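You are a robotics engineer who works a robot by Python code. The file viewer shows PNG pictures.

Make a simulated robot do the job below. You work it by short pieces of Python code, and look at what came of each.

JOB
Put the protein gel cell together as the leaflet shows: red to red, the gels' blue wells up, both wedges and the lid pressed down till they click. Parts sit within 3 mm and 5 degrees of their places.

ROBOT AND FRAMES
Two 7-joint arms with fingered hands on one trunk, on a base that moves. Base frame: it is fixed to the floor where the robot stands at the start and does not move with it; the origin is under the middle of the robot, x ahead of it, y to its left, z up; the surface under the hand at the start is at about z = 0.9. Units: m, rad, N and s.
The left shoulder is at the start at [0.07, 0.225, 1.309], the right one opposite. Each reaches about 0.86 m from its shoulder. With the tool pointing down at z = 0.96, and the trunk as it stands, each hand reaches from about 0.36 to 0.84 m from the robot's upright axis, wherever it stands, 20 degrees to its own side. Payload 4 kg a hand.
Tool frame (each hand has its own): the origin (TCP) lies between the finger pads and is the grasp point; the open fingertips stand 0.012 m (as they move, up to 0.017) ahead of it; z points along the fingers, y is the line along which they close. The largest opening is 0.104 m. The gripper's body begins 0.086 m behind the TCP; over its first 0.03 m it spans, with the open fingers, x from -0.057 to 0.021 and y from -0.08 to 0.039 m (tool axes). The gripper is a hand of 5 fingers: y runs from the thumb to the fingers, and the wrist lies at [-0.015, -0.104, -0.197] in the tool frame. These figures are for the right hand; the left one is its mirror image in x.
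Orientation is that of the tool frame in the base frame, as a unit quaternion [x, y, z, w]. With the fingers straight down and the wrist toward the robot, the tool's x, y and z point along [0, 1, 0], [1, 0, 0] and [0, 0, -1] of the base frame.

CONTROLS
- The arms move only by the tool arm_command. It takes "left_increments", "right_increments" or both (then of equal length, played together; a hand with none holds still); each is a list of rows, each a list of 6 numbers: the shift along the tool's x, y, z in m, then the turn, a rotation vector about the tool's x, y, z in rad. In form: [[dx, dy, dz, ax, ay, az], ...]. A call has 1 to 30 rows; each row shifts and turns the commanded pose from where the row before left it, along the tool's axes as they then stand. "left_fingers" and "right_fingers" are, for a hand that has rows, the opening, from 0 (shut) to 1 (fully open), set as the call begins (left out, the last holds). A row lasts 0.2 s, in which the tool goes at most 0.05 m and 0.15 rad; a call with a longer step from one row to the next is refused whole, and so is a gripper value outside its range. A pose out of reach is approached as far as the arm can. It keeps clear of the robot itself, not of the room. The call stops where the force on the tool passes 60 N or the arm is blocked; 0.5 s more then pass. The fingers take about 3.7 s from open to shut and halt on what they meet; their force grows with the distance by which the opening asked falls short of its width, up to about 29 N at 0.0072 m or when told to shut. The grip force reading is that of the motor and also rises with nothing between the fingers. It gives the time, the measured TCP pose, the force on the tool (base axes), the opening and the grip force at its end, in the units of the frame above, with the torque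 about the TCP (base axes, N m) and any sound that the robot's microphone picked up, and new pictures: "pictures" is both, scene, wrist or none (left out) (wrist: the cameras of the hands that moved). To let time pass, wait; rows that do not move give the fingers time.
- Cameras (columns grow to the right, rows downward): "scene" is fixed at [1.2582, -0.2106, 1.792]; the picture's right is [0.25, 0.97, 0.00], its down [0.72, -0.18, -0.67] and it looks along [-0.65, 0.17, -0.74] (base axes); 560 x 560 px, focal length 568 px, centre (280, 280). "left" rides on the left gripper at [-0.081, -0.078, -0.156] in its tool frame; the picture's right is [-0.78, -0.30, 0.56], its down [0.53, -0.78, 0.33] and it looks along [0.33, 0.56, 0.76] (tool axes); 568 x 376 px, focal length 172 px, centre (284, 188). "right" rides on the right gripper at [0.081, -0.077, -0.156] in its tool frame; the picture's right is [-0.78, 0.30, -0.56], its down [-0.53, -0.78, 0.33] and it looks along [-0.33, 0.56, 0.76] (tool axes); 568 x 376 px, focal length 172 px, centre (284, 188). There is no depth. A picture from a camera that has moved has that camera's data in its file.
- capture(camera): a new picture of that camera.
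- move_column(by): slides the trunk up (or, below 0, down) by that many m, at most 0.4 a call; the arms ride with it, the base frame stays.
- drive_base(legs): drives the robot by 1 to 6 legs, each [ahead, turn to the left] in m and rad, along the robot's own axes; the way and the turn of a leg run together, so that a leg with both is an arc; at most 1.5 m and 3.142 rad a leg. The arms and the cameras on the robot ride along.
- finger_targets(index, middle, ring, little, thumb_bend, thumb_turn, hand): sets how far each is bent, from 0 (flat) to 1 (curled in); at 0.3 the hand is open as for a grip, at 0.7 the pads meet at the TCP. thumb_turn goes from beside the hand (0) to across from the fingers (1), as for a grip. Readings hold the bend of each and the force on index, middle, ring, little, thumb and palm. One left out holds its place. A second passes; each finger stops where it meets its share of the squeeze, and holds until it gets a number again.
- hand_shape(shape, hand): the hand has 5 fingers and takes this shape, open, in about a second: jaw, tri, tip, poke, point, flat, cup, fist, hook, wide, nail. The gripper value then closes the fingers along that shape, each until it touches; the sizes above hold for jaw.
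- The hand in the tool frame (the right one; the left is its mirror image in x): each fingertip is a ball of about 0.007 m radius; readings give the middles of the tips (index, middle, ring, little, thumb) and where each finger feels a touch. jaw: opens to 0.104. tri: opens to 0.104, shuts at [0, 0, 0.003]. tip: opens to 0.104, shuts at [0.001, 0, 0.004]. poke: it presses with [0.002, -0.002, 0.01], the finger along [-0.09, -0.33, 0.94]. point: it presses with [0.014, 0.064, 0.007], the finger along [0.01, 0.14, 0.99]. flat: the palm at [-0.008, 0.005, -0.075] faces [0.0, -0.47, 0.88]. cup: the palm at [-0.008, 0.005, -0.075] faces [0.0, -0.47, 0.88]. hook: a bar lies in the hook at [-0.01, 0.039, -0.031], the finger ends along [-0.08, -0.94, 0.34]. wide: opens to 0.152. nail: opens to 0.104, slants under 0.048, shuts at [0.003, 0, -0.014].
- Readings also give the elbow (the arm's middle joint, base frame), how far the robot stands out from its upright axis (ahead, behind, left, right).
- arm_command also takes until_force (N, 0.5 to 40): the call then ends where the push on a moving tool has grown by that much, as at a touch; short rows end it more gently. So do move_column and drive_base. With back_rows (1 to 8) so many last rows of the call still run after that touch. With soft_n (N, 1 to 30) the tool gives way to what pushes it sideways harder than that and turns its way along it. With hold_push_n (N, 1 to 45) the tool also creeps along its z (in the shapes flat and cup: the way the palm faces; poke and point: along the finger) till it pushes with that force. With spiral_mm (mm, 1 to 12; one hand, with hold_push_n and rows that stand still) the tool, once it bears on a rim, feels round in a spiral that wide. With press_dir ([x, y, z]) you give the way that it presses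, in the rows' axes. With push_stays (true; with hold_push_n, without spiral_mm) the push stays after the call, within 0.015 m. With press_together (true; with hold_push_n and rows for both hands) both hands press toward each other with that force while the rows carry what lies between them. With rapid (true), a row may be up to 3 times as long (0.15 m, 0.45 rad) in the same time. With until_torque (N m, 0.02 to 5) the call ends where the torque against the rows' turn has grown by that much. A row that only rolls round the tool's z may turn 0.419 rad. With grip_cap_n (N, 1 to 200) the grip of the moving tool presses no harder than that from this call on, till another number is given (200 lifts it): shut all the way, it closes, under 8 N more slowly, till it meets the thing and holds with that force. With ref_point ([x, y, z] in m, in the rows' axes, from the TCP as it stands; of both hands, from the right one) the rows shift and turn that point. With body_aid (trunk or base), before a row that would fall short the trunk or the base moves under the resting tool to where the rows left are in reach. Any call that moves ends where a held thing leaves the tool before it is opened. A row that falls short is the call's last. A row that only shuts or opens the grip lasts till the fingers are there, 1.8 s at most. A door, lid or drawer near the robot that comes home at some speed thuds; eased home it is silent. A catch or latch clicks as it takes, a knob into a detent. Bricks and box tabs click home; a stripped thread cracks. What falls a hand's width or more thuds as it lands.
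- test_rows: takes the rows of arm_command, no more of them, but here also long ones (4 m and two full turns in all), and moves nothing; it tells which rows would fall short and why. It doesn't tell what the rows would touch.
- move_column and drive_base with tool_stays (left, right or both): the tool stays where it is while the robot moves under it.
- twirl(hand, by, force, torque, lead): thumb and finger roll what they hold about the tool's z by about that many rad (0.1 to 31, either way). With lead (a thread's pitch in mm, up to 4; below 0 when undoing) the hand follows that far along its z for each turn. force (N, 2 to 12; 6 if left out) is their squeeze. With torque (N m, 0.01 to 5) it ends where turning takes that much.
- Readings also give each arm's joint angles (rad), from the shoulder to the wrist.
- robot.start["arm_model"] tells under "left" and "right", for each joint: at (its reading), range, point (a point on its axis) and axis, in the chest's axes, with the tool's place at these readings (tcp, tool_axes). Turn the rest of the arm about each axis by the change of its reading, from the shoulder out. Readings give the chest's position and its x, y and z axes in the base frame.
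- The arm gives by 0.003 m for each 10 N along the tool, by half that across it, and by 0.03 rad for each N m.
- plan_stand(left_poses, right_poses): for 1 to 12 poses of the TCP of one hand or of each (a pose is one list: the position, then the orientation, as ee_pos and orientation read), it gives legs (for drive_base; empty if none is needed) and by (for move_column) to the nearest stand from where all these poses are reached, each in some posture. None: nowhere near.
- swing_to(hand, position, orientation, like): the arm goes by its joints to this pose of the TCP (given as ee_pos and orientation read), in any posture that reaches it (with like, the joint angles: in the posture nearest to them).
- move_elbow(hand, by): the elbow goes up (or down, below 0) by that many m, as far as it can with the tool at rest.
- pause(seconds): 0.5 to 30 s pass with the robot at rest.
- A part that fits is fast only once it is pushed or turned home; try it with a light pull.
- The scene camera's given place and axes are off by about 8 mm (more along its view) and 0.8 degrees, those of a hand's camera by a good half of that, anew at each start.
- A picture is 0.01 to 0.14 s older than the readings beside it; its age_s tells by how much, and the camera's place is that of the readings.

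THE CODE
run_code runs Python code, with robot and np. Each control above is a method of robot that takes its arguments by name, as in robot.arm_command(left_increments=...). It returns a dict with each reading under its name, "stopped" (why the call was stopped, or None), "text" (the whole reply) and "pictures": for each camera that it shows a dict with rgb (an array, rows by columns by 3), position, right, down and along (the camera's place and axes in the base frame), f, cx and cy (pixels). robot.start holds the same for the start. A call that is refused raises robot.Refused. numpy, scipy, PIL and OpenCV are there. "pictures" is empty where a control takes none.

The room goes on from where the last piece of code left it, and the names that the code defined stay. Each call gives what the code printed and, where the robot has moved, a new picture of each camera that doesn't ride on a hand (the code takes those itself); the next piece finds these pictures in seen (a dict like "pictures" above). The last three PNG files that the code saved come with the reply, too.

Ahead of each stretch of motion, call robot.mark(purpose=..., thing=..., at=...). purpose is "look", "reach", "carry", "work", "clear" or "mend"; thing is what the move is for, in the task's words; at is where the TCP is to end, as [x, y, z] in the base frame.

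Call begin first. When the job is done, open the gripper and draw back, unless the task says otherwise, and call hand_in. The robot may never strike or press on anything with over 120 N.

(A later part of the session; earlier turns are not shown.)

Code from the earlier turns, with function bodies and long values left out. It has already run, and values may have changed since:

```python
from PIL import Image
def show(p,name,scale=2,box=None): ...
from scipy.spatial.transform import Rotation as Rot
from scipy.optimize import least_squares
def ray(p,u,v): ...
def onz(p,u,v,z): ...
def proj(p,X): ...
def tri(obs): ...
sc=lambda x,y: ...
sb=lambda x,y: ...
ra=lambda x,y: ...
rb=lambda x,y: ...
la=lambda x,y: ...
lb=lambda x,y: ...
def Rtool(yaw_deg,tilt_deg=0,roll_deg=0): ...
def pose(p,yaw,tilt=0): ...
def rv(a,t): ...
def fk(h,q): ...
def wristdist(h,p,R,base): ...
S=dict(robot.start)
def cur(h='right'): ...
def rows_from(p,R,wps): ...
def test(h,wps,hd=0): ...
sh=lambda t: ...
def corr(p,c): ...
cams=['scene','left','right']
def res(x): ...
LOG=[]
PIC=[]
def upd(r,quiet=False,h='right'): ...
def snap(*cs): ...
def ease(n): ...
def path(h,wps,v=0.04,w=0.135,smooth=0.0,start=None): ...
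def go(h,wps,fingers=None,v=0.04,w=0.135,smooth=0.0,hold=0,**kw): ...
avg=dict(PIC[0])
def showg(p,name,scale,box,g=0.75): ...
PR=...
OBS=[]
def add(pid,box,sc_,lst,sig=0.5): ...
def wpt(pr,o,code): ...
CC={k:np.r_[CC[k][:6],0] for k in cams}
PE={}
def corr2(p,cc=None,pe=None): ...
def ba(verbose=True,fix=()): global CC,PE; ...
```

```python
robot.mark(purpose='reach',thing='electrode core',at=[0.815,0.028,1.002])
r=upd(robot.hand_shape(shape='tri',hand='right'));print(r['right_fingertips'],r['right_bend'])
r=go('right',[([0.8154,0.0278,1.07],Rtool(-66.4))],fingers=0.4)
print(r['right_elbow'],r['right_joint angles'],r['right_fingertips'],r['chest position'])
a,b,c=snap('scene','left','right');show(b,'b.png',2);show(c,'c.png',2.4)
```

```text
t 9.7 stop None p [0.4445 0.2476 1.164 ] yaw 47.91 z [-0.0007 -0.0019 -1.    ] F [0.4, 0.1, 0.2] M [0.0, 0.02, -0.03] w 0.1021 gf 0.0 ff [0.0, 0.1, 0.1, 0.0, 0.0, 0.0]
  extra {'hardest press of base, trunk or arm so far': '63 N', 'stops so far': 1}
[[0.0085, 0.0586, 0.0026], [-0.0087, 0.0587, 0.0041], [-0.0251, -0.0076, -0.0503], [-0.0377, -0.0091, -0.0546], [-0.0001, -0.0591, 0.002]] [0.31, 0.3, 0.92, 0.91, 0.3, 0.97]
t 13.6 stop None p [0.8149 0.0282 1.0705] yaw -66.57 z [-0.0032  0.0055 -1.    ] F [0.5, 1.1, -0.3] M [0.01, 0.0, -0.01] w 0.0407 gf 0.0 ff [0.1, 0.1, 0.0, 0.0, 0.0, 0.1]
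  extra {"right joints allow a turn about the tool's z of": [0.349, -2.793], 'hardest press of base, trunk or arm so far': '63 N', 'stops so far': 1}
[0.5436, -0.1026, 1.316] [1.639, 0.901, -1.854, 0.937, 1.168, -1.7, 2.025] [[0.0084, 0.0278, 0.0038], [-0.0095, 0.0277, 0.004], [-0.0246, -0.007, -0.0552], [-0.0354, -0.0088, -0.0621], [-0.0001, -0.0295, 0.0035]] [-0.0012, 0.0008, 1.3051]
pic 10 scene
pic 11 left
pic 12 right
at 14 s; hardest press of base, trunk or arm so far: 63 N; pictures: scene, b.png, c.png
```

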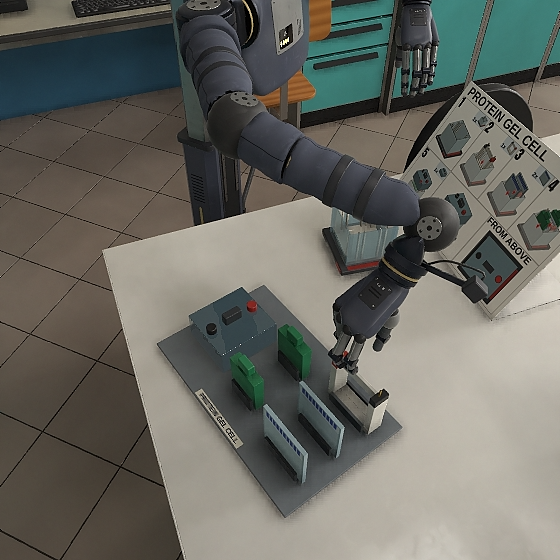

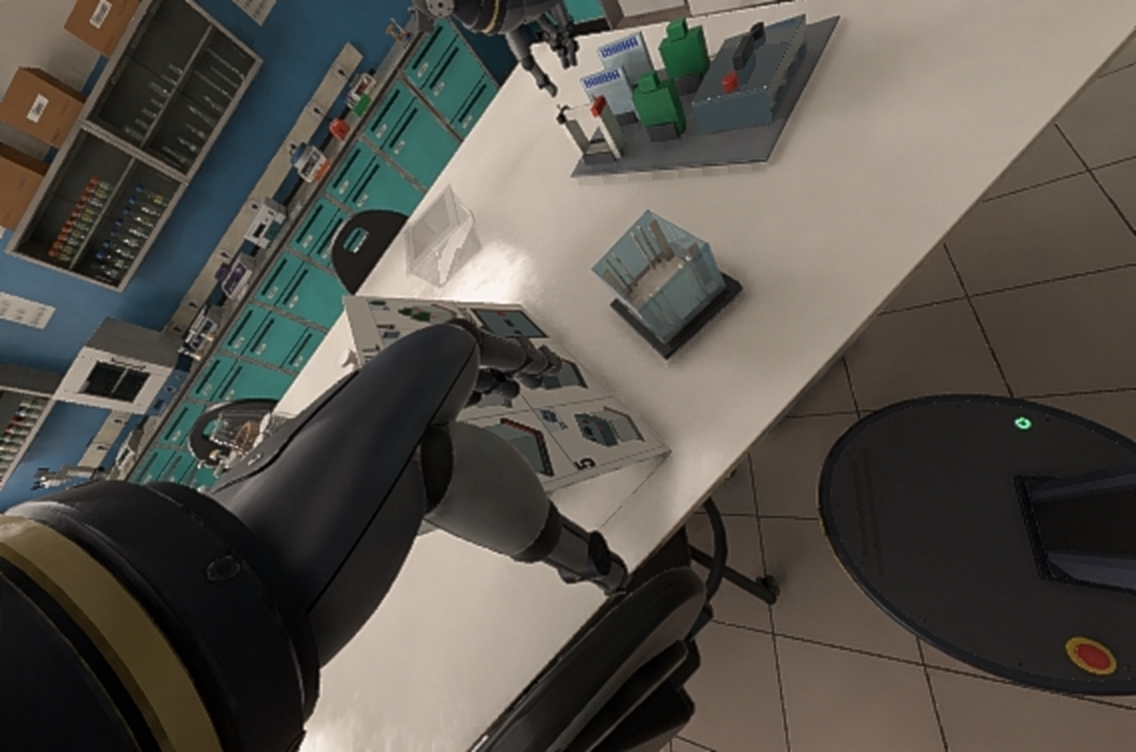

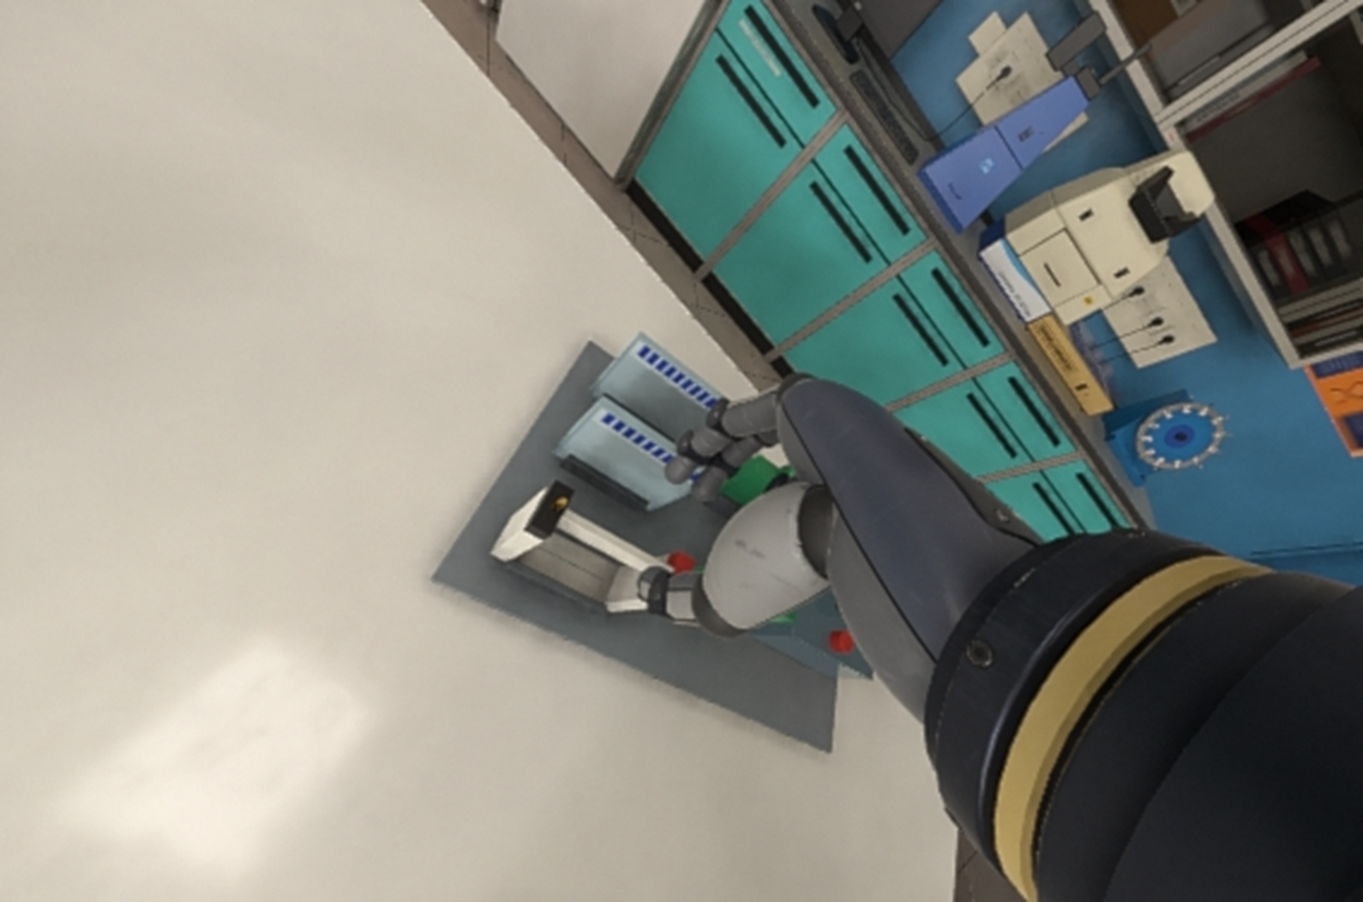

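```python
from PIL import ImageDraw
def boxe(u0,u1,v0,v1,z0,z1,top=False):
    c=[(u0,v0),(u1,v0),(u1,v1),(u0,v1)];E=[]
    for i in range(4):
        a,b=c[i],c[(i+1)%4];E.append([(*a,z1),(*b,z1)])
        if not top: E+=[[(*a,z0),(*b,z0)],[(*a,z0),(*a,z1)]]
    return E
def edges(o):
    g=type('o',(),PR)
    if o=='core': return boxe(-g.ca,-g.ci,-g.cb,g.cb,g.yz,g.cz)+boxe(g.ci,g.ca,-g.cb,g.cb,g.yz,g.cz)+[[(s*g.cp,0,g.cz),(s*g.cp,0,g.cpz)] for s in(1,-1)]
    if o in('g1','g2'): return boxe(-g.ga,g.ga,-g.gb,g.gb,g.yz,g.gz)
    if o in('w1','w2'): return boxe(-g.wa,g.wa,-g.wb,g.wb,g.yz,g.wz)+boxe(-g.wta,g.wta,-g.wtb,g.wtb,g.wz,g.wtz)
    if o=='lid': return boxe(-g.la_,g.la_,-g.lb_,g.lb_,g.yz,g.lz)+boxe(-g.ha,g.ha,-g.hb,g.hb,g.lz,g.hz)+[[(0,s*g.lk,g.lz),(0,s*g.lk,g.lkz)] for s in(1,-1)]
    if o=='tray': return boxe(-g.ya,g.ya,-g.yb,g.yb,0,g.yz,True)
    if o=='tank':
        E=boxe(-g.ta,g.ta,-g.tb,g.tb,0,g.tz,True)+boxe(-g.ba,g.ba,-g.bb,g.bb,0,g.bz,True)
        for s in(1,-1):
            for t in(1,-1):
                E+=[[(s*g.ru,t*r_,g.rz),(s*(g.ta-.004),t*r_,g.rz)] for r_ in(g.r1,g.r2)]+[[(s*g.su,t*g.sv,g.sz),(s*g.su,t*(g.tb-.004),g.sz)]]
        return E
def wedges(o): return np.array([[wpt(PR,o,a),wpt(PR,o,b)] for a,b in edges(o)])
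def tool(p,h='right'): return np.array(p['S'][h+'_ee_pos']),Rot.from_quat(p['S'][h+'_orientation'])
def tips(p,h='right'):
    t,R=tool(p,h);return t+R.apply(np.array(p['S'][h+'_fingertips'])[[0,1,4]])
def over(p,name,sc_,box,objs=(),extra=(),tip=False,g=0.8):
    q=corr2(p);im=Image.fromarray(np.clip(255*(np.array(p['rgb'],float)/255)**g*1.05,0,255).astype(np.uint8)).crop(box);im=im.resize((int(im.width*sc_),int(im.height*sc_)),Image.LANCZOS);d=ImageDraw.Draw(im)
    f=lambda X:(proj(q,X)-np.array(box[:2]))*sc_
    for E,col in [(wedges(o),(255,255,0)) for o in objs]+[(e,(255,0,255)) for e in extra]:
        for e in E:
            if min((np.array(e)-q['position'])@q['along'])>0.02: d.line([tuple(x) for x in f(np.array(e))],fill=col,width=1)
    if tip:
        for X in tips(p):
            v=X-q['position'];v/=np.linalg.norm(v);a=np.cross(v,[0,0,1.]);a/=np.linalg.norm(a);b=np.cross(v,a);t=np.linspace(0,2*np.pi,30)[:,None]
            d.line([tuple(x) for x in f(X+0.007*(np.cos(t)*a+np.sin(t)*b))],fill=(0,255,255),width=1)
    im.save(name)
over(PIC[12],'a.png',6.5,(172,130,372,320))
over(PIC[12],'b.png',6.5,(172,130,372,320),['core','g1','g2','tray','lid'],tip=True)
over(PIC[10],'c.png',8,(310,310,410,445),['core'],tip=True)
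for i in (2,9,12):
    t,R=tool(PIC[i]);print(R.inv().apply(PIC[i]['position']-t),R.inv().apply(PIC[i]['along']),R.inv().apply(PIC[i]['right']))
print(PIC[8]['position'],PIC[11]['position'],PIC[8]['along'],PIC[11]['along'])
```

```text
[ 0.0792 -0.0761 -0.156 ] [-0.3333  0.555   0.7622] [-0.7748  0.2994 -0.5568]
[ 0.0788 -0.0788 -0.1569] [-0.3326  0.5561  0.7616] [-0.777   0.2961 -0.5554]
[ 0.0819 -0.0749 -0.1565] [-0.337   0.5547  0.7607] [-0.7758  0.2941 -0.5583]
[0.1234 0.2451 1.3264] [0.123  0.2454 1.3263] [ 0.6127  0.2097 -0.762 ] [ 0.6132  0.2089 -0.7618]
at 14 s; hardest press of base, trunk or arm so far: 63 N; pictures: a.png, b.png, c.png
```

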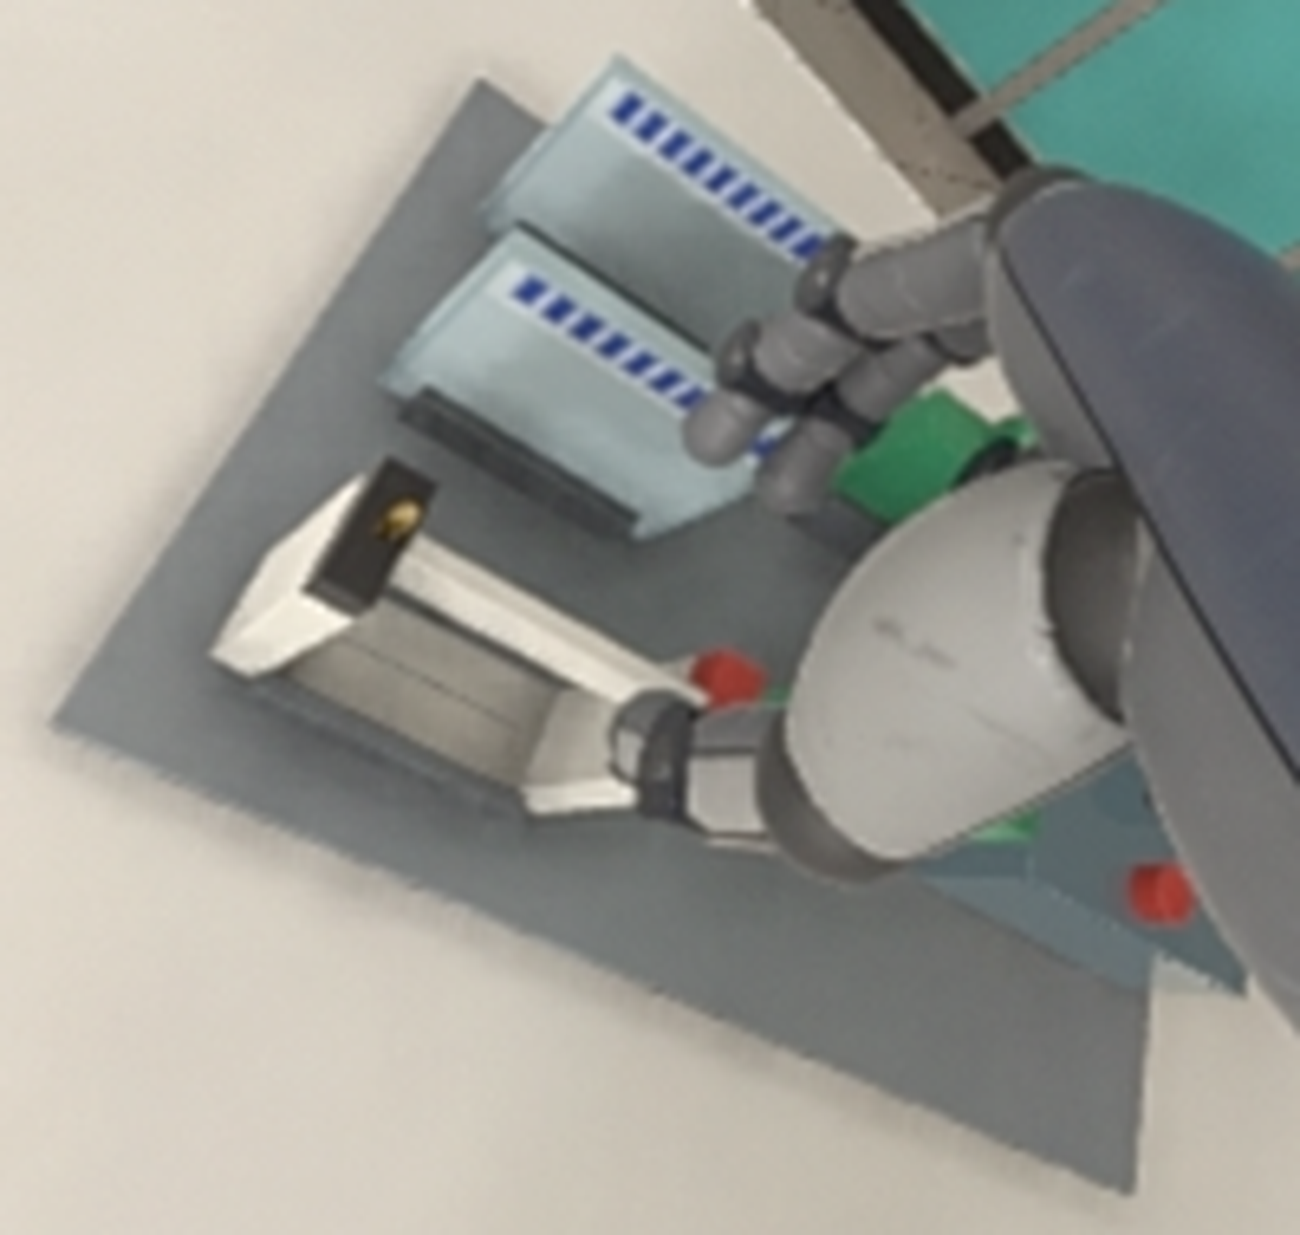

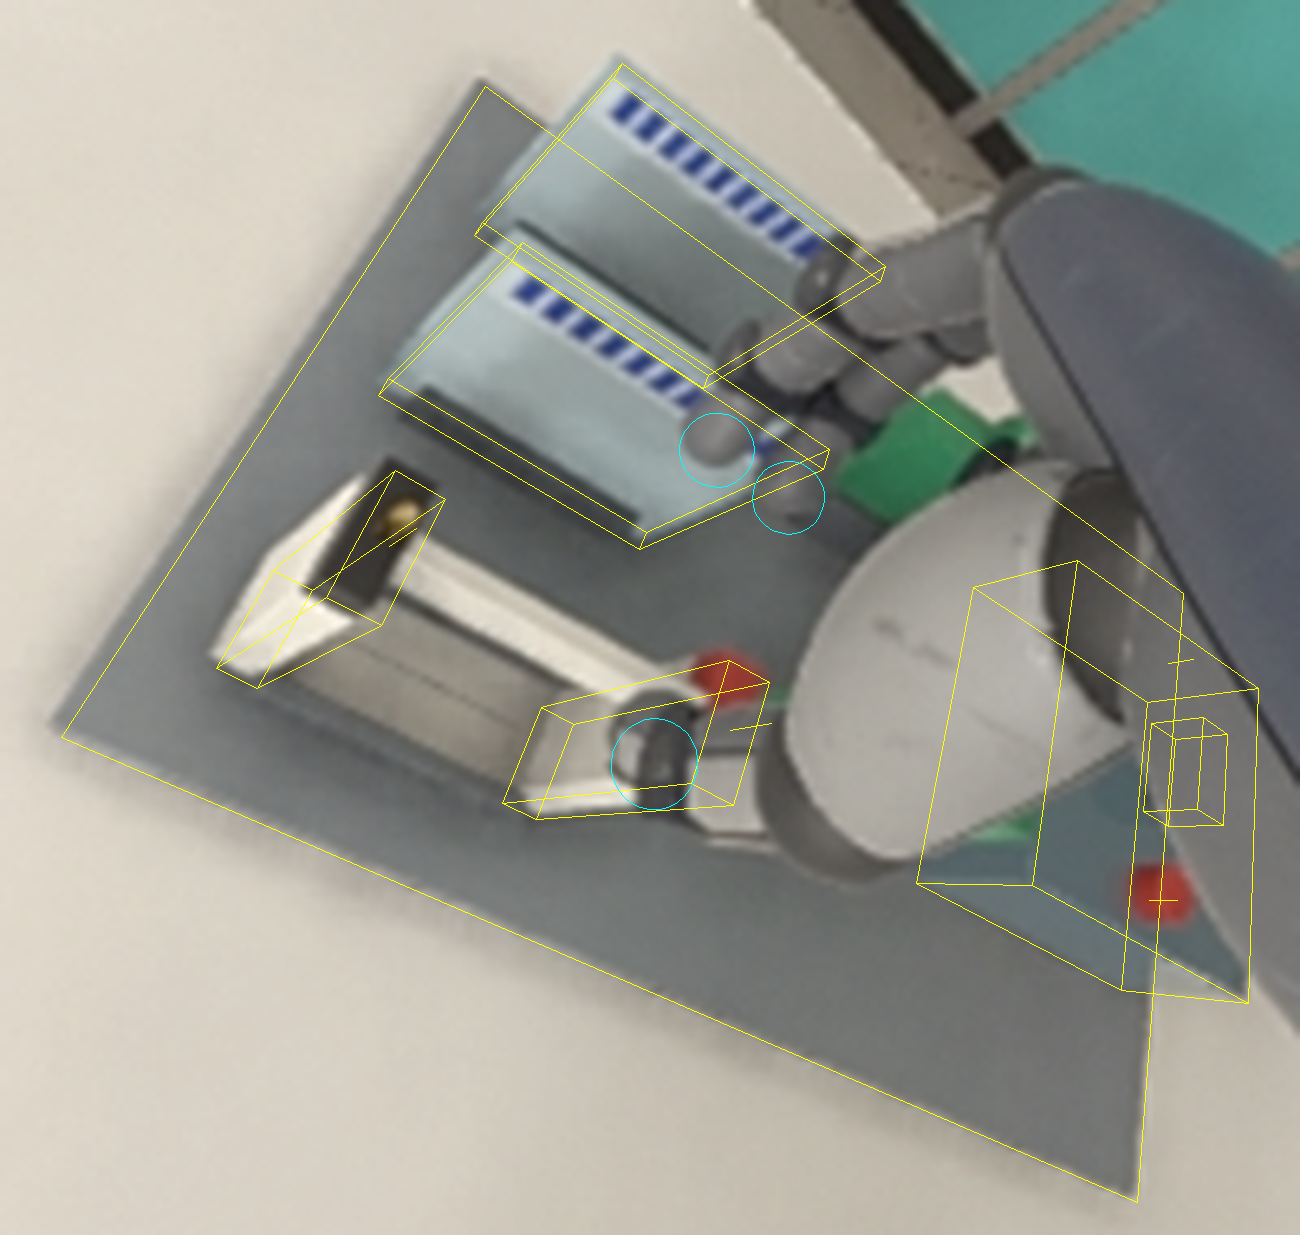

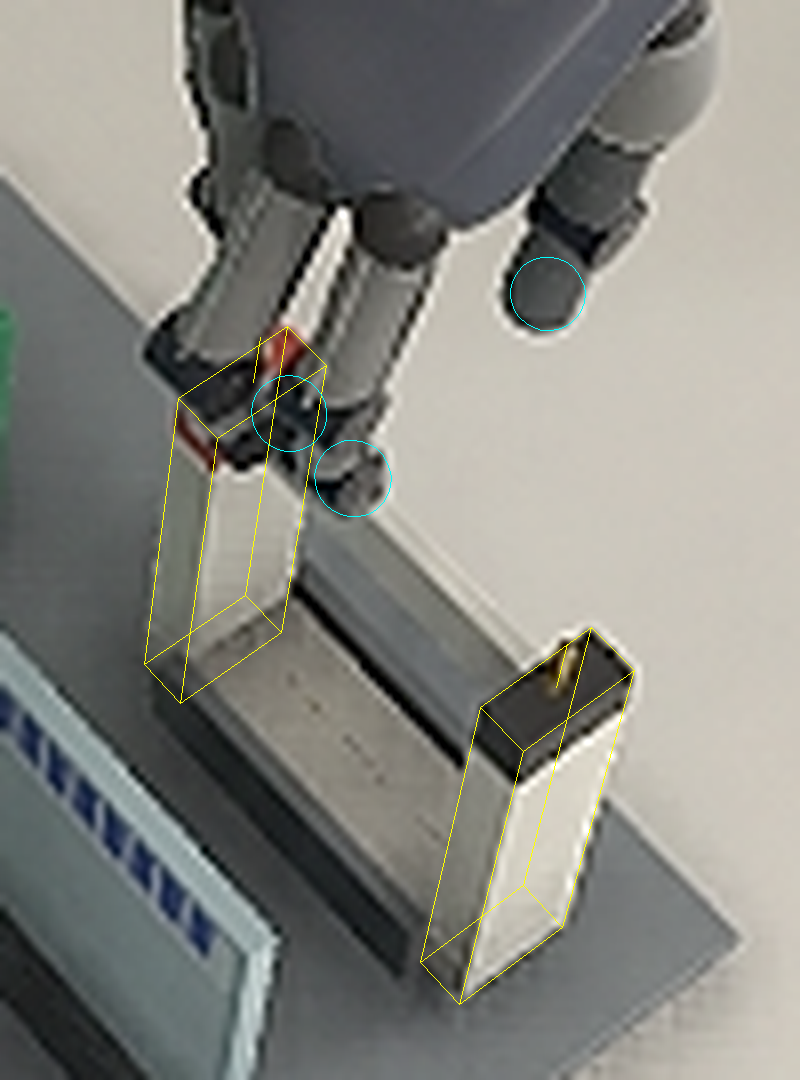

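```python
for l in LOG[-3:]: print(l['left_ee_pos'],l['left_orientation'],l['robot x, y, heading'],l['chest position'])
for i in (1,4,6,8,11):
    t,R=tool(PIC[i],'left');print(R.inv().apply(PIC[i]['position']-t),R.inv().apply(PIC[i]['along']),R.inv().apply(PIC[i]['right']))
add(12,(172,130),6.5,[('tray','ya,-yb,yz',481,76),('tray','ya,yb,yz',50,722),('tray','-ya,yb,yz',1135,1195),('g2','ga,-gb,gz',617,53),('g1','ga,-gb,gz',517,228),('g1','ga,gb,yz',376,383),('g1','-ga,gb,yz',637,541),('core','ca,-cb,cz',389,456),('core','ci,-cb,cz',437,485),('core','ci,cb,cz',370,606,0.8),('core','ca,cb,yz',210,654),('core','-ca,cb,yz',532,814),('core','cp,0,cpz',406,514),('lid','0,lk,lkz',1172,893),('lid','-la_,lb_,lz',1248,997)],0.4)
ba()
over(PIC[12],'b.png',6.5,(172,130,372,320),['core','g1','g2','tray'],tip=True)
```

```text
[0.2161, 0.3089, 1.1705] [0.777, 0.63, -0.001, 0.001] [0.0025, 0.0016, 0.834] [0.0005, -0.0017, 1.3063]
[0.2156, 0.3093, 1.1705] [0.777, 0.629, -0.001, 0.001] [0.0025, 0.0016, 0.834] [0.0005, 0.0003, 1.3078]
[0.2158, 0.3091, 1.1705] [0.777, 0.629, -0.001, 0.001] [0.0025, 0.0016, 0.834] [-0.0012, 0.0008, 1.3051]
[-0.0812 -0.076  -0.156 ] [0.335  0.5534 0.7626] [-0.7755 -0.2977  0.5568]
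[-0.0817 -0.0774 -0.1571] [0.3337 0.5547 0.7623] [-0.777  -0.296   0.5556]
[-0.0801 -0.0773 -0.1546] [0.3324 0.5564 0.7616] [-0.7759 -0.2976  0.5562]
[-0.082  -0.0775 -0.1557] [0.334  0.5559 0.7612] [-0.7755 -0.297   0.5571]
[-0.0821 -0.0775 -0.1556] [0.3341 0.556  0.761 ] [-0.7756 -0.2964  0.5572]
rms 0.30181133697353574
  big (2, 'core', '-ca,cb,yz', array([-0.4419,  1.0178]))
  big (4, 'tank', '-su,sv,sz', array([-0.2924,  1.0178]))
  big (6, 'tank', 'su,sv,sz', array([ 0.592 , -1.1873]))
  big (8, 'tank', '-ta,tb,tz', array([-0.3754, -1.0536]))
scene [-0.0012  0.0111  0.0051 -0.0025 -0.0068 -0.0126  0.0003]
left [ 0.0001 -0.0054  0.0046  0.0076 -0.0044 -0.0076  0.    ]
right [ 0.0008  0.0002 -0.0057  0.0039 -0.0009  0.0062 -0.0007]
1 [ 0.0007 -0.0003  0.0001  0.0005  0.0005  0.0006]
2 [ 0.0001  0.0002 -0.0004  0.0003  0.0001  0.0011]
4 [-0.0002  0.0003  0.0002 -0.0012  0.0001 -0.0006]
6 [-0.0003 -0.0003  0.0001  0.0007 -0.0022 -0.0011]
8 [-0.      0.     -0.0003  0.0007  0.0006  0.0003]
9 [ 0.0001 -0.0006  0.0001  0.0006  0.0004  0.0003]
12 [-0.0001  0.0003  0.0002 -0.0004 -0.0006 -0.0007]
tank_x=0.4428(0.9), tank_y=0.1657(0.8), tank_a=0.0134(2.5), ta=0.0556(0.2), tb=0.0520(0.2), tz=1.0040(3.2), ba=0.0690(0.3), bb=0.0650(0.3), bz=0.9136(3.3), r1=0.0175(0.2), r2=0.0285(0.3), ru=0.0454(0.2), rz=1.0012(3.3), su=0.0372(0.2), sv=0.0362(0.3), sz=1.0009(3.3), tray_x=0.7346(1.0), tray_y=-0.0960(1.0), tray_a=0.4074(2.4), ya=0.1983(0.5), yb=0.1237(0.4), yz=0.9086(3.3), core_x=0.8172(1.1), core_y=0.0267(1.0), core_a=0.4095(4.8), ca=0.0504(0.3), cb=0.0146(0.2), cz=1.0116(3.3), ci=0.0385(0.3), cp=0.0442(0.4), cpz=1.0272(3.3), g1_x=0.8491(1.1), g1_y=-0.0466(1.1), g1_a=0.4090(5.9), g2_x=0.8763(1.2), g2_y=-0.1103(1.2), g2_a=0.4105(6.5), ga=0.0499(0.2), gb=0.0032(0.2), gz=1.0087(3.3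), w1_x=0.7104(1.0), w1_y=-0.0519(0.9), w1_a=0.4206(9.3), w2_x=0.7495(1.1), w2_y=-0.1434(1.0), w2_a=0.4177(9.0), wa=0.0348(0.2), wb=0.0096(0.2), wz=0.9924(3.3), wta=0.0141(0.2), wtb=0.0062(0.2), wtz=1.0121(3.2), lid_x=0.6197(0.9), lid_y=-0.1455(0.9), lid_a=0.4102(4.5), la_=0.0550(0.3), lb_=0.0591(0.4), lz=0.9625(3.3), lk=0.0438(0.4), lkz=0.9731(3.3), ha=0.0068(0.6), hb=0.0163(0.5), hz=0.9841(3.3), tc_x=0.3182(1.3), tc_y=-0.3818(1.7), tcz=0.9023(3.5)
at 14 s; hardest press of base, trunk or arm so far: 63 N; pictures: b.png
```

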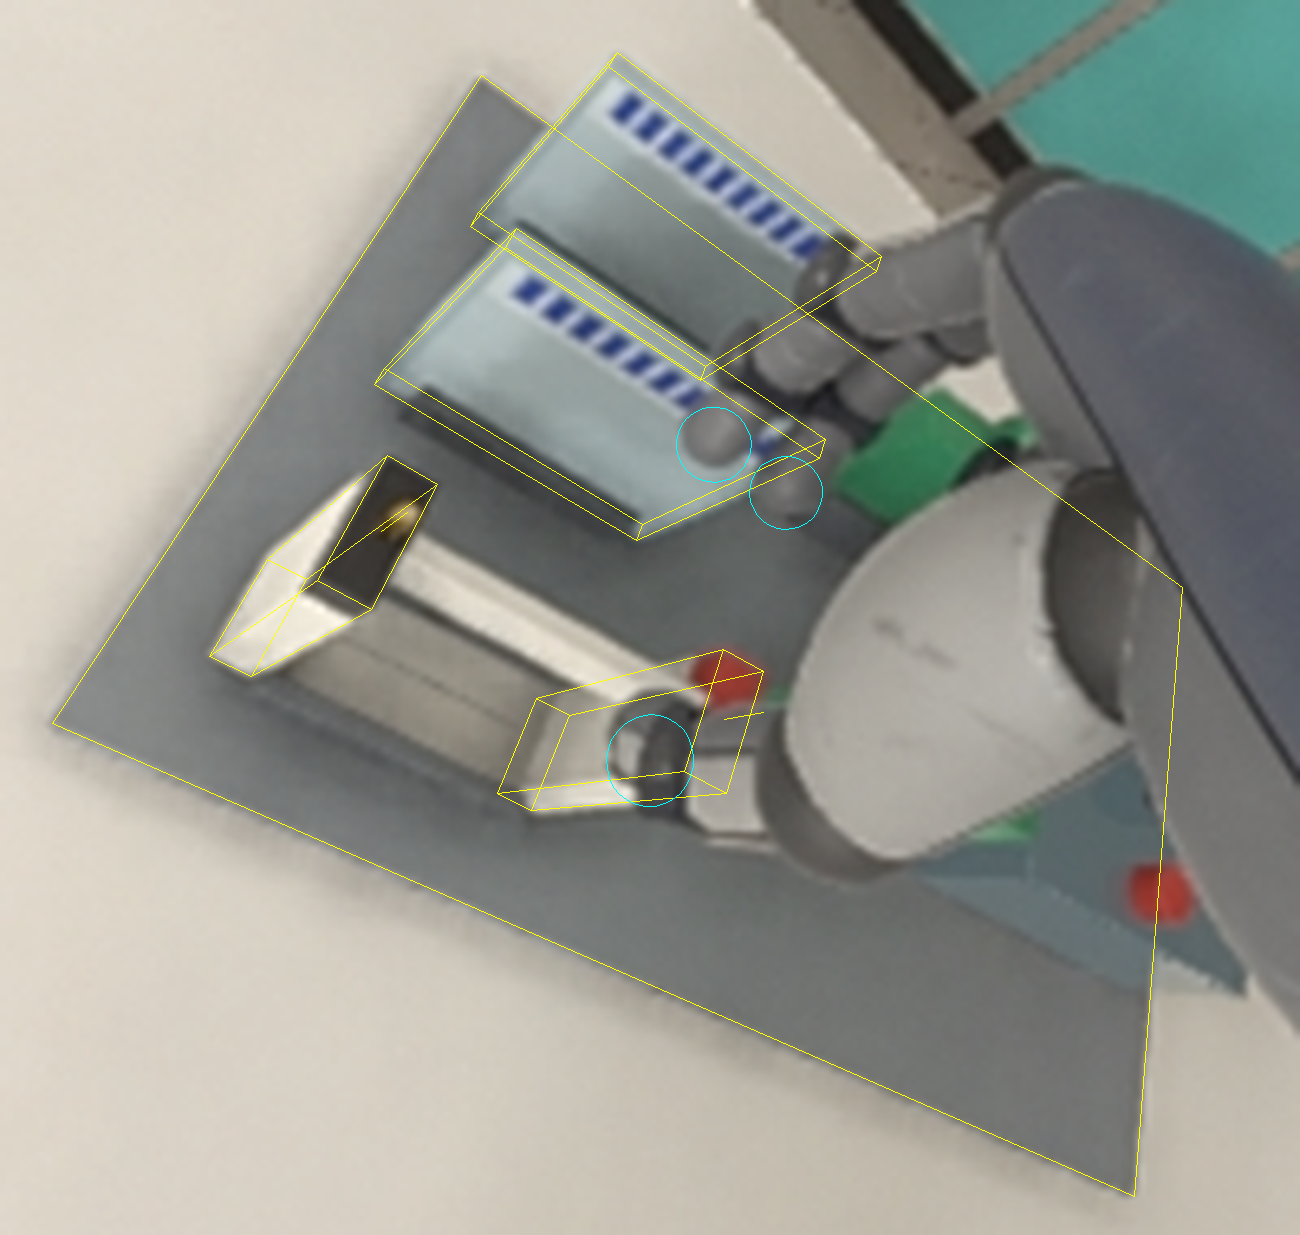

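```python
_al=np.array([-0.3338,0.5552,0.7617]);_al/=np.linalg.norm(_al);_ri=np.array([-0.7759,0.2968,-0.5566]);_ri-=_al*(_ri@_al);_ri/=np.linalg.norm(_ri)
BC=np.stack([_ri,np.cross(_al,_ri),_al],1);TC=np.array([0.0808,-0.0772,-0.1561])
def tool(p,h='right'):
    if p['cam']!='right':
        c=[q for q in PIC if q['cam']=='right' and q['S']['time_s']==p['S']['time_s']]
        if not c: return np.array(p['S'][h+'_ee_pos']),Rot.from_quat(p['S'][h+'_orientation'])
        p=c[-1]
    R=Rot.from_matrix(np.stack([p['right'],p['down'],p['along']],1)@BC.T)
    return np.array(p['position'])-R.apply(TC),R
def cur(h='right'):
    if h=='right':
        c=[q for q in PIC if q['cam']=='right' and q['S']['time_s']==S['time_s']]
        if c: return tool(c[-1])
    return np.array(S[h+'_ee_pos'],float),Rot.from_quat(S[h+'_orientation'])
_wpt=wpt
def wpt(pr,o,code):
    if o=='W': return np.array(eval(code,{},pr))
    return _wpt(pr,o,code)
W=lambda X:','.join('%.5f'%v for v in X)
t=tips(PIC[12])
add(12,(172,130),6.5,[('W',W(t[0]),716,432),('W',W(t[1]),790,484)],0.6)
add(10,(310,310),8,[('W',W(t[0]),353,479),('W',W(t[2]),544,293)],0.6)
over(PIC[8],'a.png',10,(200,60,300,135),tip=True)
over(PIC[11],'b.png',12,(245,5,325,90),['core'],tip=True)
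PR.update(cbz=1.01,cbb=0.004,cbl=0.995)
add(0,(255,340),8,[('core','-ci,-cbb,cbz',704,176),('core','-ci,cbb,cbz',728,158),('core','-ci,-cbb,cbl',700,218)],0.6)
add(12,(172,130),6.5,[('core','ci,cbb,cbl',386,585,1.5),('core','-ci,cbb,cbl',655,740,3)])
add(1,(340,10),5.5,[('core','ci,cbb,cbl',128,430),('core','ci,-cbb,cbz',126,390)],0.7)
ba()
print(cur()[0],cur()[1].as_matrix())
```

```text
rms 0.3385330608294293
  big (2, 'core', '-ca,cb,yz', array([-0.4673,  1.0149]))
  big (4, 'tank', '-su,sv,sz', array([-0.2957,  1.0168]))
  big (6, 'tank', 'su,sv,sz', array([ 0.5925, -1.1904]))
  big (8, 'tank', '-ta,tb,tz', array([-0.3771, -1.0668]))
  big (12, 'core', 'ci,cbb,cbl', array([-2.1431, -1.4645]))
  big (12, 'core', '-ci,cbb,cbl', array([ 0.7979, -1.7474]))
scene [-0.0015  0.0098  0.005  -0.0032 -0.0066 -0.0128  0.0003]
left [-0.0001 -0.0056  0.0042  0.0077 -0.0045 -0.0075 -0.    ]
right [ 0.001   0.0001 -0.006   0.004  -0.0005  0.0061 -0.001 ]
1 [ 0.0007 -0.0002  0.0001  0.0005  0.0006  0.0006]
2 [ 0.0001  0.0002 -0.0005  0.0004 -0.0001  0.0012]
4 [-0.0002  0.0003  0.0002 -0.0012  0.0001 -0.0006]
6 [-0.0003 -0.0003  0.0001  0.0007 -0.0023 -0.0011]
8 [-0.      0.     -0.0003  0.0007  0.0006  0.0003]
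9 [ 0.0001 -0.0006  0.0001  0.0006  0.0003  0.0002]
12 [-0.0001  0.0003  0.0003 -0.0005 -0.0003 -0.0007]
tank_x=0.4428(0.8), tank_y=0.1656(0.7), tank_a=0.0133(2.3), ta=0.0555(0.2), tb=0.0520(0.2), tz=1.0046(1.2), ba=0.0690(0.3), bb=0.0650(0.3), bz=0.9143(1.3), r1=0.0175(0.2), r2=0.0285(0.3), ru=0.0454(0.2), rz=1.0018(1.2), su=0.0372(0.2), sv=0.0362(0.3), sz=1.0015(1.3), tray_x=0.7344(0.6), tray_y=-0.0960(0.6), tray_a=0.4074(2.1), ya=0.1983(0.5), yb=0.1236(0.4), yz=0.9093(1.0), core_x=0.8170(0.5), core_y=0.0268(0.5), core_a=0.4093(4.6), ca=0.0504(0.3), cb=0.0146(0.2), cz=1.0123(0.9), ci=0.0384(0.3), cp=0.0442(0.4), cpz=1.0279(1.0), g1_x=0.8488(0.6), g1_y=-0.0465(0.6), g1_a=0.4094(5.8), g2_x=0.8761(0.7), g2_y=-0.1103(0.7), g2_a=0.4107(6.4), ga=0.0499(0.2), gb=0.0032(0.2), gz=1.0094(0.9), w1_x=0.7102(0.6), w1_y=-0.0519(0.5), w1_a=0.4207(9.2), w2_x=0.7492(0.6), w2_y=-0.1434(0.6), w2_a=0.4178(9.0), wa=0.0347(0.2), wb=0.0096(0.2), wz=0.9930(1.0), wta=0.0141(0.2), wtb=0.0062(0.2), wtz=1.0128(0.9), lid_x=0.6196(0.7), lid_y=-0.1455(0.7), lid_a=0.4102(4.4), la_=0.0550(0.3), lb_=0.0590(0.4), lz=0.9631(1.0), lk=0.0438(0.4), lkz=0.9737(1.1), ha=0.0068(0.5), hb=0.0163(0.5), hz=0.9848(1.2), tc_x=0.3182(1.2), tc_y=-0.3817(1.7), tcz=0.9028(1.7), cbz=1.0104(1.5), cbb=0.0030(0.7), cbl=0.9944(1.8)
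[0.8163 0.0264 1.0711] [[ 0.9188  0.3948 -0.0048]
 [ 0.3948 -0.9188  0.0041]
 [-0.0028 -0.0056 -1.    ]]
at 14 s; hardest press of base, trunk or arm so far: 63 N; pictures: a.png, b.png
```

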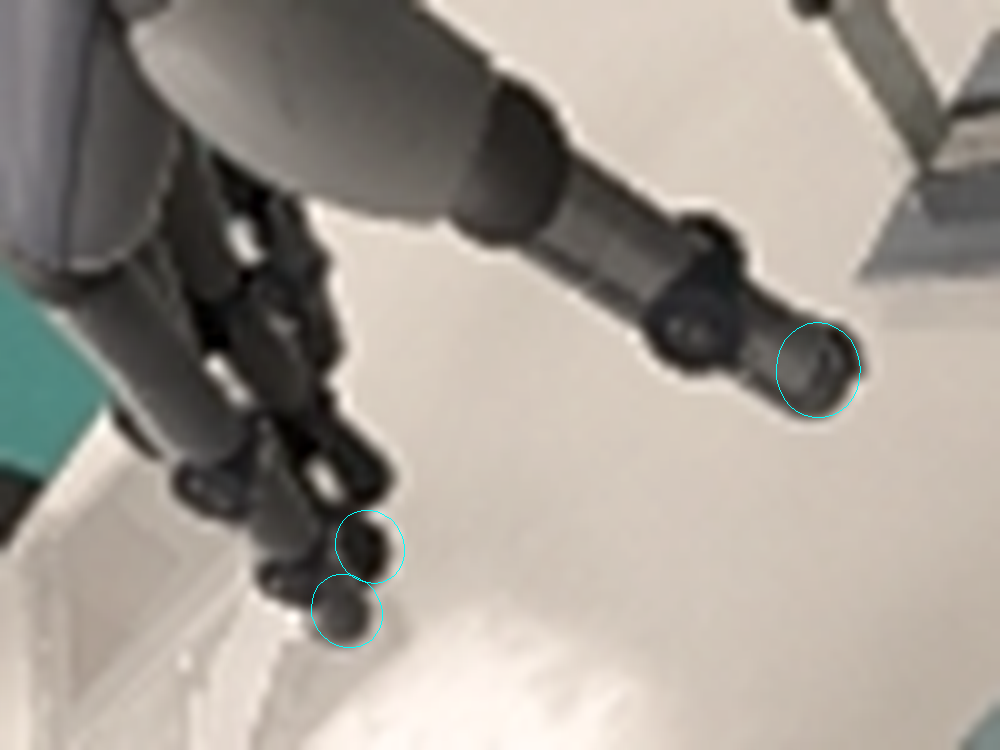

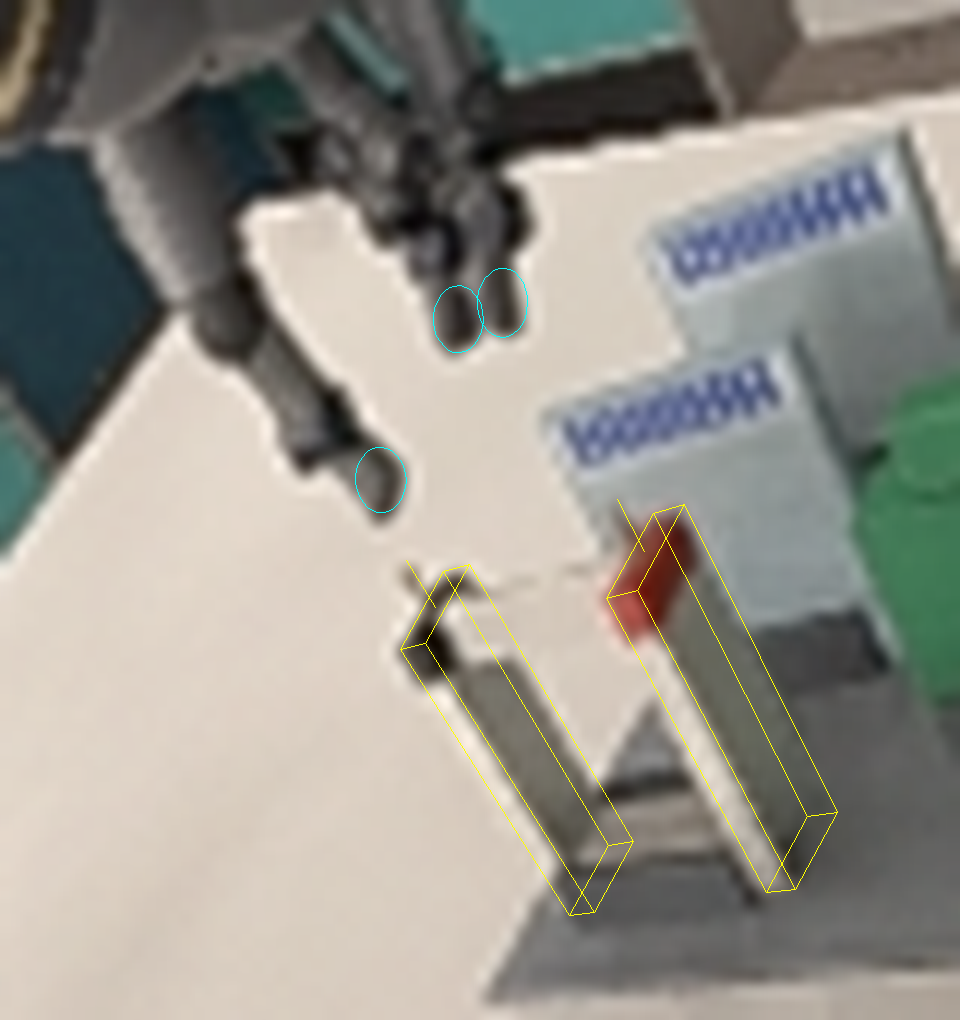

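```python
OBS[:]=[o for o in OBS if not(o[0]==12 and 'cbl' in o[5])]
r=go('right',[([0.817,0.0268,1.0045],Rtool(-66.55))],fingers=0.22,v=0.02)
r=upd(robot.arm_command(right_increments=[[0.]*6],right_fingers=0));print(r['text'])
a,b,c=snap('scene','left','right');print(cur()[0],cur()[1].as_matrix())
over(c,'a.png',7,(200,110,370,270),['core'],tip=True);over(a,'b.png',8,(310,320,410,445),['core'],tip=True)
```

```text
t 15.0 stop None p [0.817  0.0304 1.0029] yaw -66.1 z [ 0.0055  0.0032 -1.    ] F [0.1, -0.2, 0.0] M [0.0, 0.0, 0.03] w 0.0214 gf 0.0 ff [0.0, 0.0, 0.1, 0.1, 0.0, 0.0]
  extra {"right joints allow a turn about the tool's z of": [0.349, -1.745], 'hardest press of base, trunk or arm so far': '63 N', 'stops so far': 1}
t 17.4 stop None p [0.814  0.0307 1.0035] yaw -66.35 z [ 0.0024 -0.0015 -1.    ] F [-1.0, -1.1, 0.7] M [-0.04, 0.05, -0.14] w 0.0 gf 29.2 ff [20.8, 11.9, 0.0, 0.0, 32.3, 0.0]
  extra {'left_mean force': [-0.05, -0.1, 0.04], 'right_mean force': [0.35, -0.34, 0.04], 'right_touch': [[0.0156, 0.0031, 0.0034], [-0.0088, 0.003, 0.0036], None, None, [0.002, -0.0033, 0.0025]], "right joints allow a turn about the tool's z of": [0.349, -1.745], 'hardest press of base, trunk or arm so far': '63 N', 'stops so far': 1}
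time_s: 17.4
left_ee_pos: [0.2159, 0.309, 1.1705]
left_orientation: [0.777, 0.629, -0.001, 0.001]
left_force: [0.0, 1.0, 0.3]
left_mean force: [-0.05, -0.1, 0.04]
left_moment: [-0.03, 0.01, -0.03]
left_gripper_width: 0.1038
left_gripper_force: 0.0
left_shape: jaw
left_bend: [0.3, 0.3, 0.3, 0.3, 0.3, 0.97]
left_finger forces: [0.0, 0.0, 0.0, 0.0, 0.0, 0.1]
left_fingertips: [[-0.0056, 0.0583, 0.0027], [0.0108, 0.0593, 0.0038], [0.0285, 0.0592, 0.0001], [0.043, 0.0572, -0.0185], [-0.0002, -0.0585, 0.0018]]
left_joint angles: [1.723, 0.824, -1.494, 2.351, 1.45, -1.066, 0.567]
left_elbow: [-0.1283, 0.5315, 1.3431]
right_ee_pos: [0.814, 0.0307, 1.0035]
right_orientation: [0.979, 0.205, 0.001, 0.001]
right_force: [-1.0, -1.1, 0.7]
right_mean force: [0.35, -0.34, 0.04]
right_moment: [-0.04, 0.05, -0.14]
right_gripper_width: 0.0
right_gripper_force: 29.2
right_shape: tri
right_bend: [0.69, 0.7, 1.0, 1.0, 0.71, 1.0]
right_finger forces: [20.8, 11.9, 0.0, 0.0, 32.3, 0.0]
right_fingertips: [[0.0152, 0.0055, 0.0027], [-0.0084, 0.007, 0.0031], [-0.0253, -0.0072, -0.0638], [-0.0356, -0.0068, -0.0696], [0.0022, -0.0082, 0.0029]]
right_touch: [[0.0156, 0.0031, 0.0034], [-0.0088, 0.003, 0.0036], -, -, [0.002, -0.0033, 0.0025]]
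right_joint angles: [1.508, 0.859, -1.876, 0.881, 1.183, -1.571, 2.084]
right_elbow: [0.5454, -0.086, 1.2874]
right joints allow a turn about the tool's z of: [0.349, -1.745]
trunk travel left (down, up): [-0.802, 0.138]
robot x, y, heading: [0.0025, 0.0016, 0.834]
stands out: [0.647, 0.27, 0.519, 0.628]
chest position: [-0.0004, -0.0005, 1.3066]
chest axes: [[0.6706, 0.7418, 0.0], [-0.7418, 0.6706, 0.0003], [0.0002, -0.0002, 1.0]]
hardest press of base, trunk or arm so far: 63 N
stops so far: 1
pic 13 scene
pic 14 left
pic 15 right
[0.817  0.0278 1.0027] [[ 0.9153  0.4028  0.006 ]
 [ 0.4028 -0.9153 -0.0015]
 [ 0.0049  0.0038 -1.    ]]
at 17 s; hardest press of base, trunk or arm so far: 63 N; pictures: scene, a.png, b.png
```

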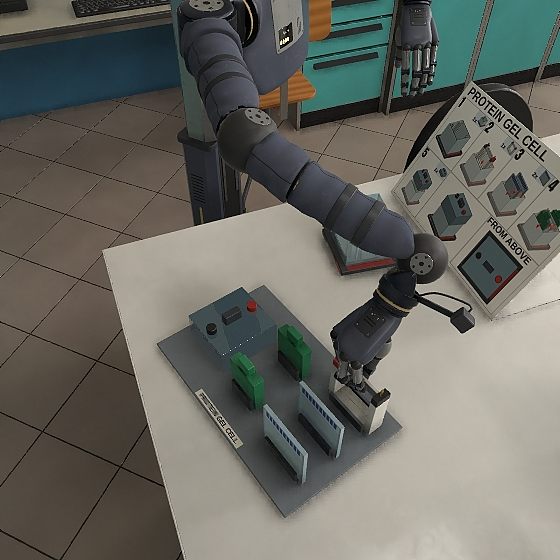

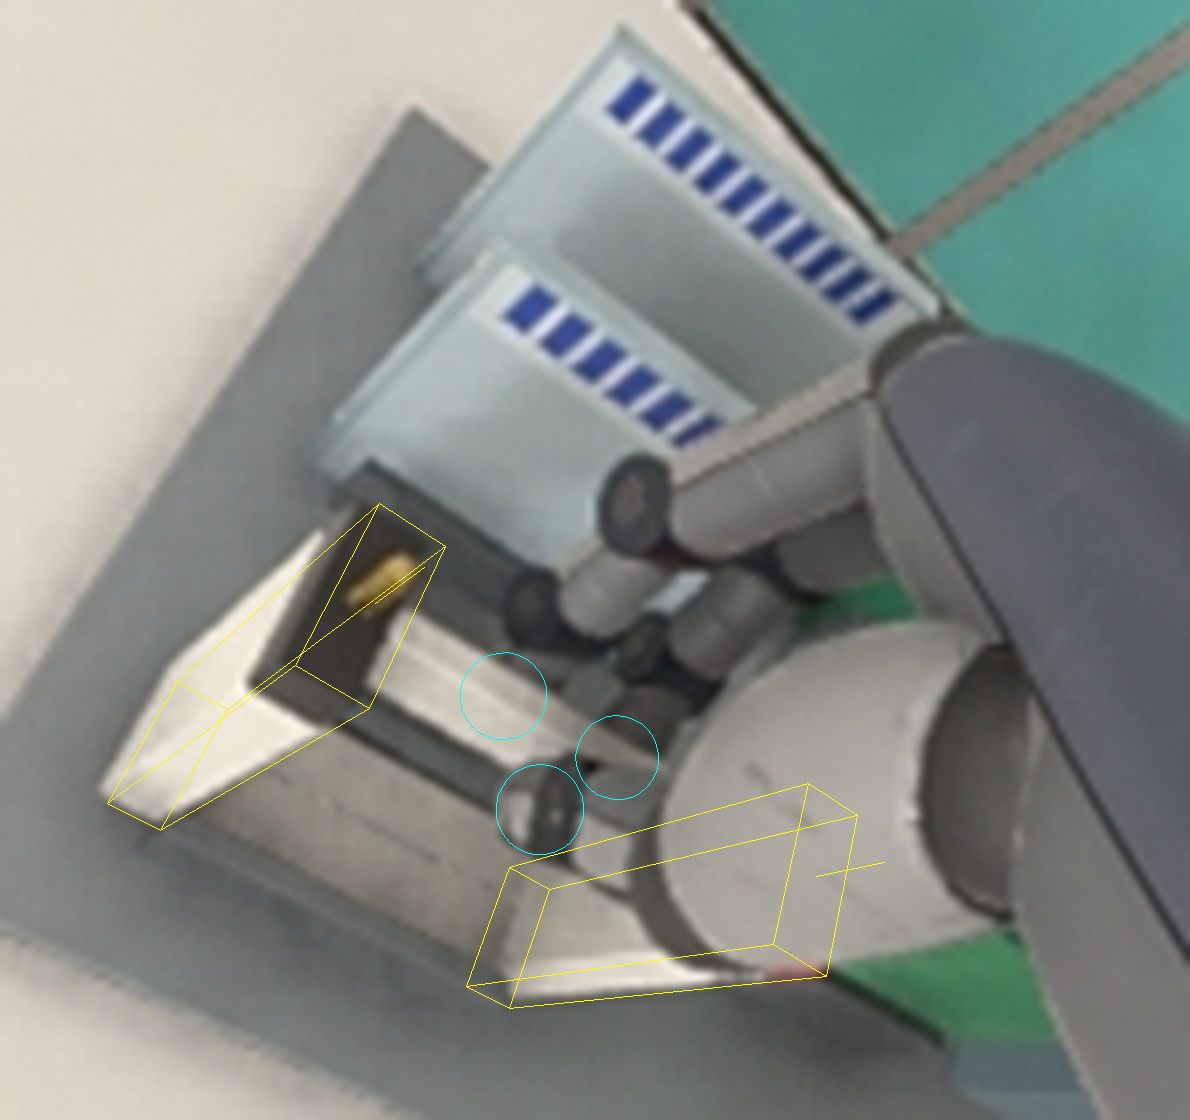

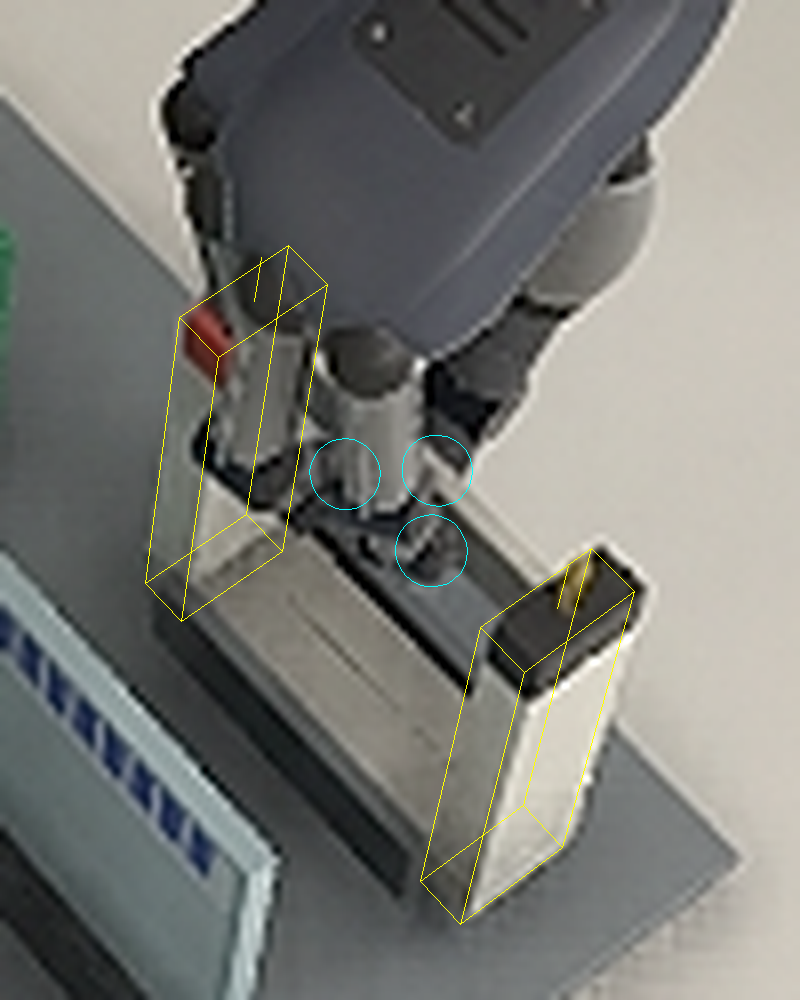

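```python
over(PIC[15],'c.png',7,(200,110,370,270),['g1','g2','tray'])
TY=90+np.degrees(PR['tank_a'])
robot.mark(purpose='carry',thing='electrode core',at=[0.443,0.166,1.012])
p,R=cur()
r=go('right',[(p+[0,0,0.045],R),(p+[-0.01,0.005,0.12],Rtool(-58)),([0.4428,0.1656,1.125],Rtool(TY))],v=0.035,w=0.135,smooth=0.8)
print(r['right_elbow'],r['right_joint angles'],r['right_fingertips'])
a,b,c=snap('scene','left','right');print(cur()[0],cur()[1].as_matrix())
over(c,'a.png',7,(170,150,340,300),['tank']);over(a,'b.png',7,(305,130,425,285),['tank'])
```

```text
t 23.1 stop stopped in row 25 (right hand): the held thing left the tool; the commanded pose is now the measured one p [0.4414 0.1665 1.1271] yaw 90.8 z [ 0.    -0.002 -1.   ] F [-0.8, 0.0, -0.1] M [0.03, 0.05, 0.04] w 0.0 gf 0.0 ff [0.1, 0.0, 0.1, 0.0, 0.0, 0.1]
  extra {"right joints allow a turn about the tool's z of": [2.269, -3.491], 'hardest press of base, trunk or arm so far': '63 N', 'stops so far': 1, 'stopped in row 25 (right hand)': 'the held thing left the tool; the commanded pose is now the measured one'}
[0.5119, -0.244, 1.3318] [1.869, 1.339, -1.826, 2.318, 1.478, -0.925, 0.279] [[0.0078, 0.0076, 0.0038], [-0.0081, 0.0041, 0.0041], [-0.0243, -0.0067, -0.0587], [-0.036, -0.008, -0.0645], [-0.0005, -0.0034, 0.0027]]
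pic 16 scene
pic 17 left
pic 18 right
[0.4413 0.1648 1.1271] [[-0.9999 -0.0138 -0.0003]
 [-0.0138  0.9999 -0.0011]
 [ 0.0003 -0.0011 -1.    ]]
at 23 s; hardest press of base, trunk or arm so far: 63 N; pictures: scene, c.png, a.png, b.png
```

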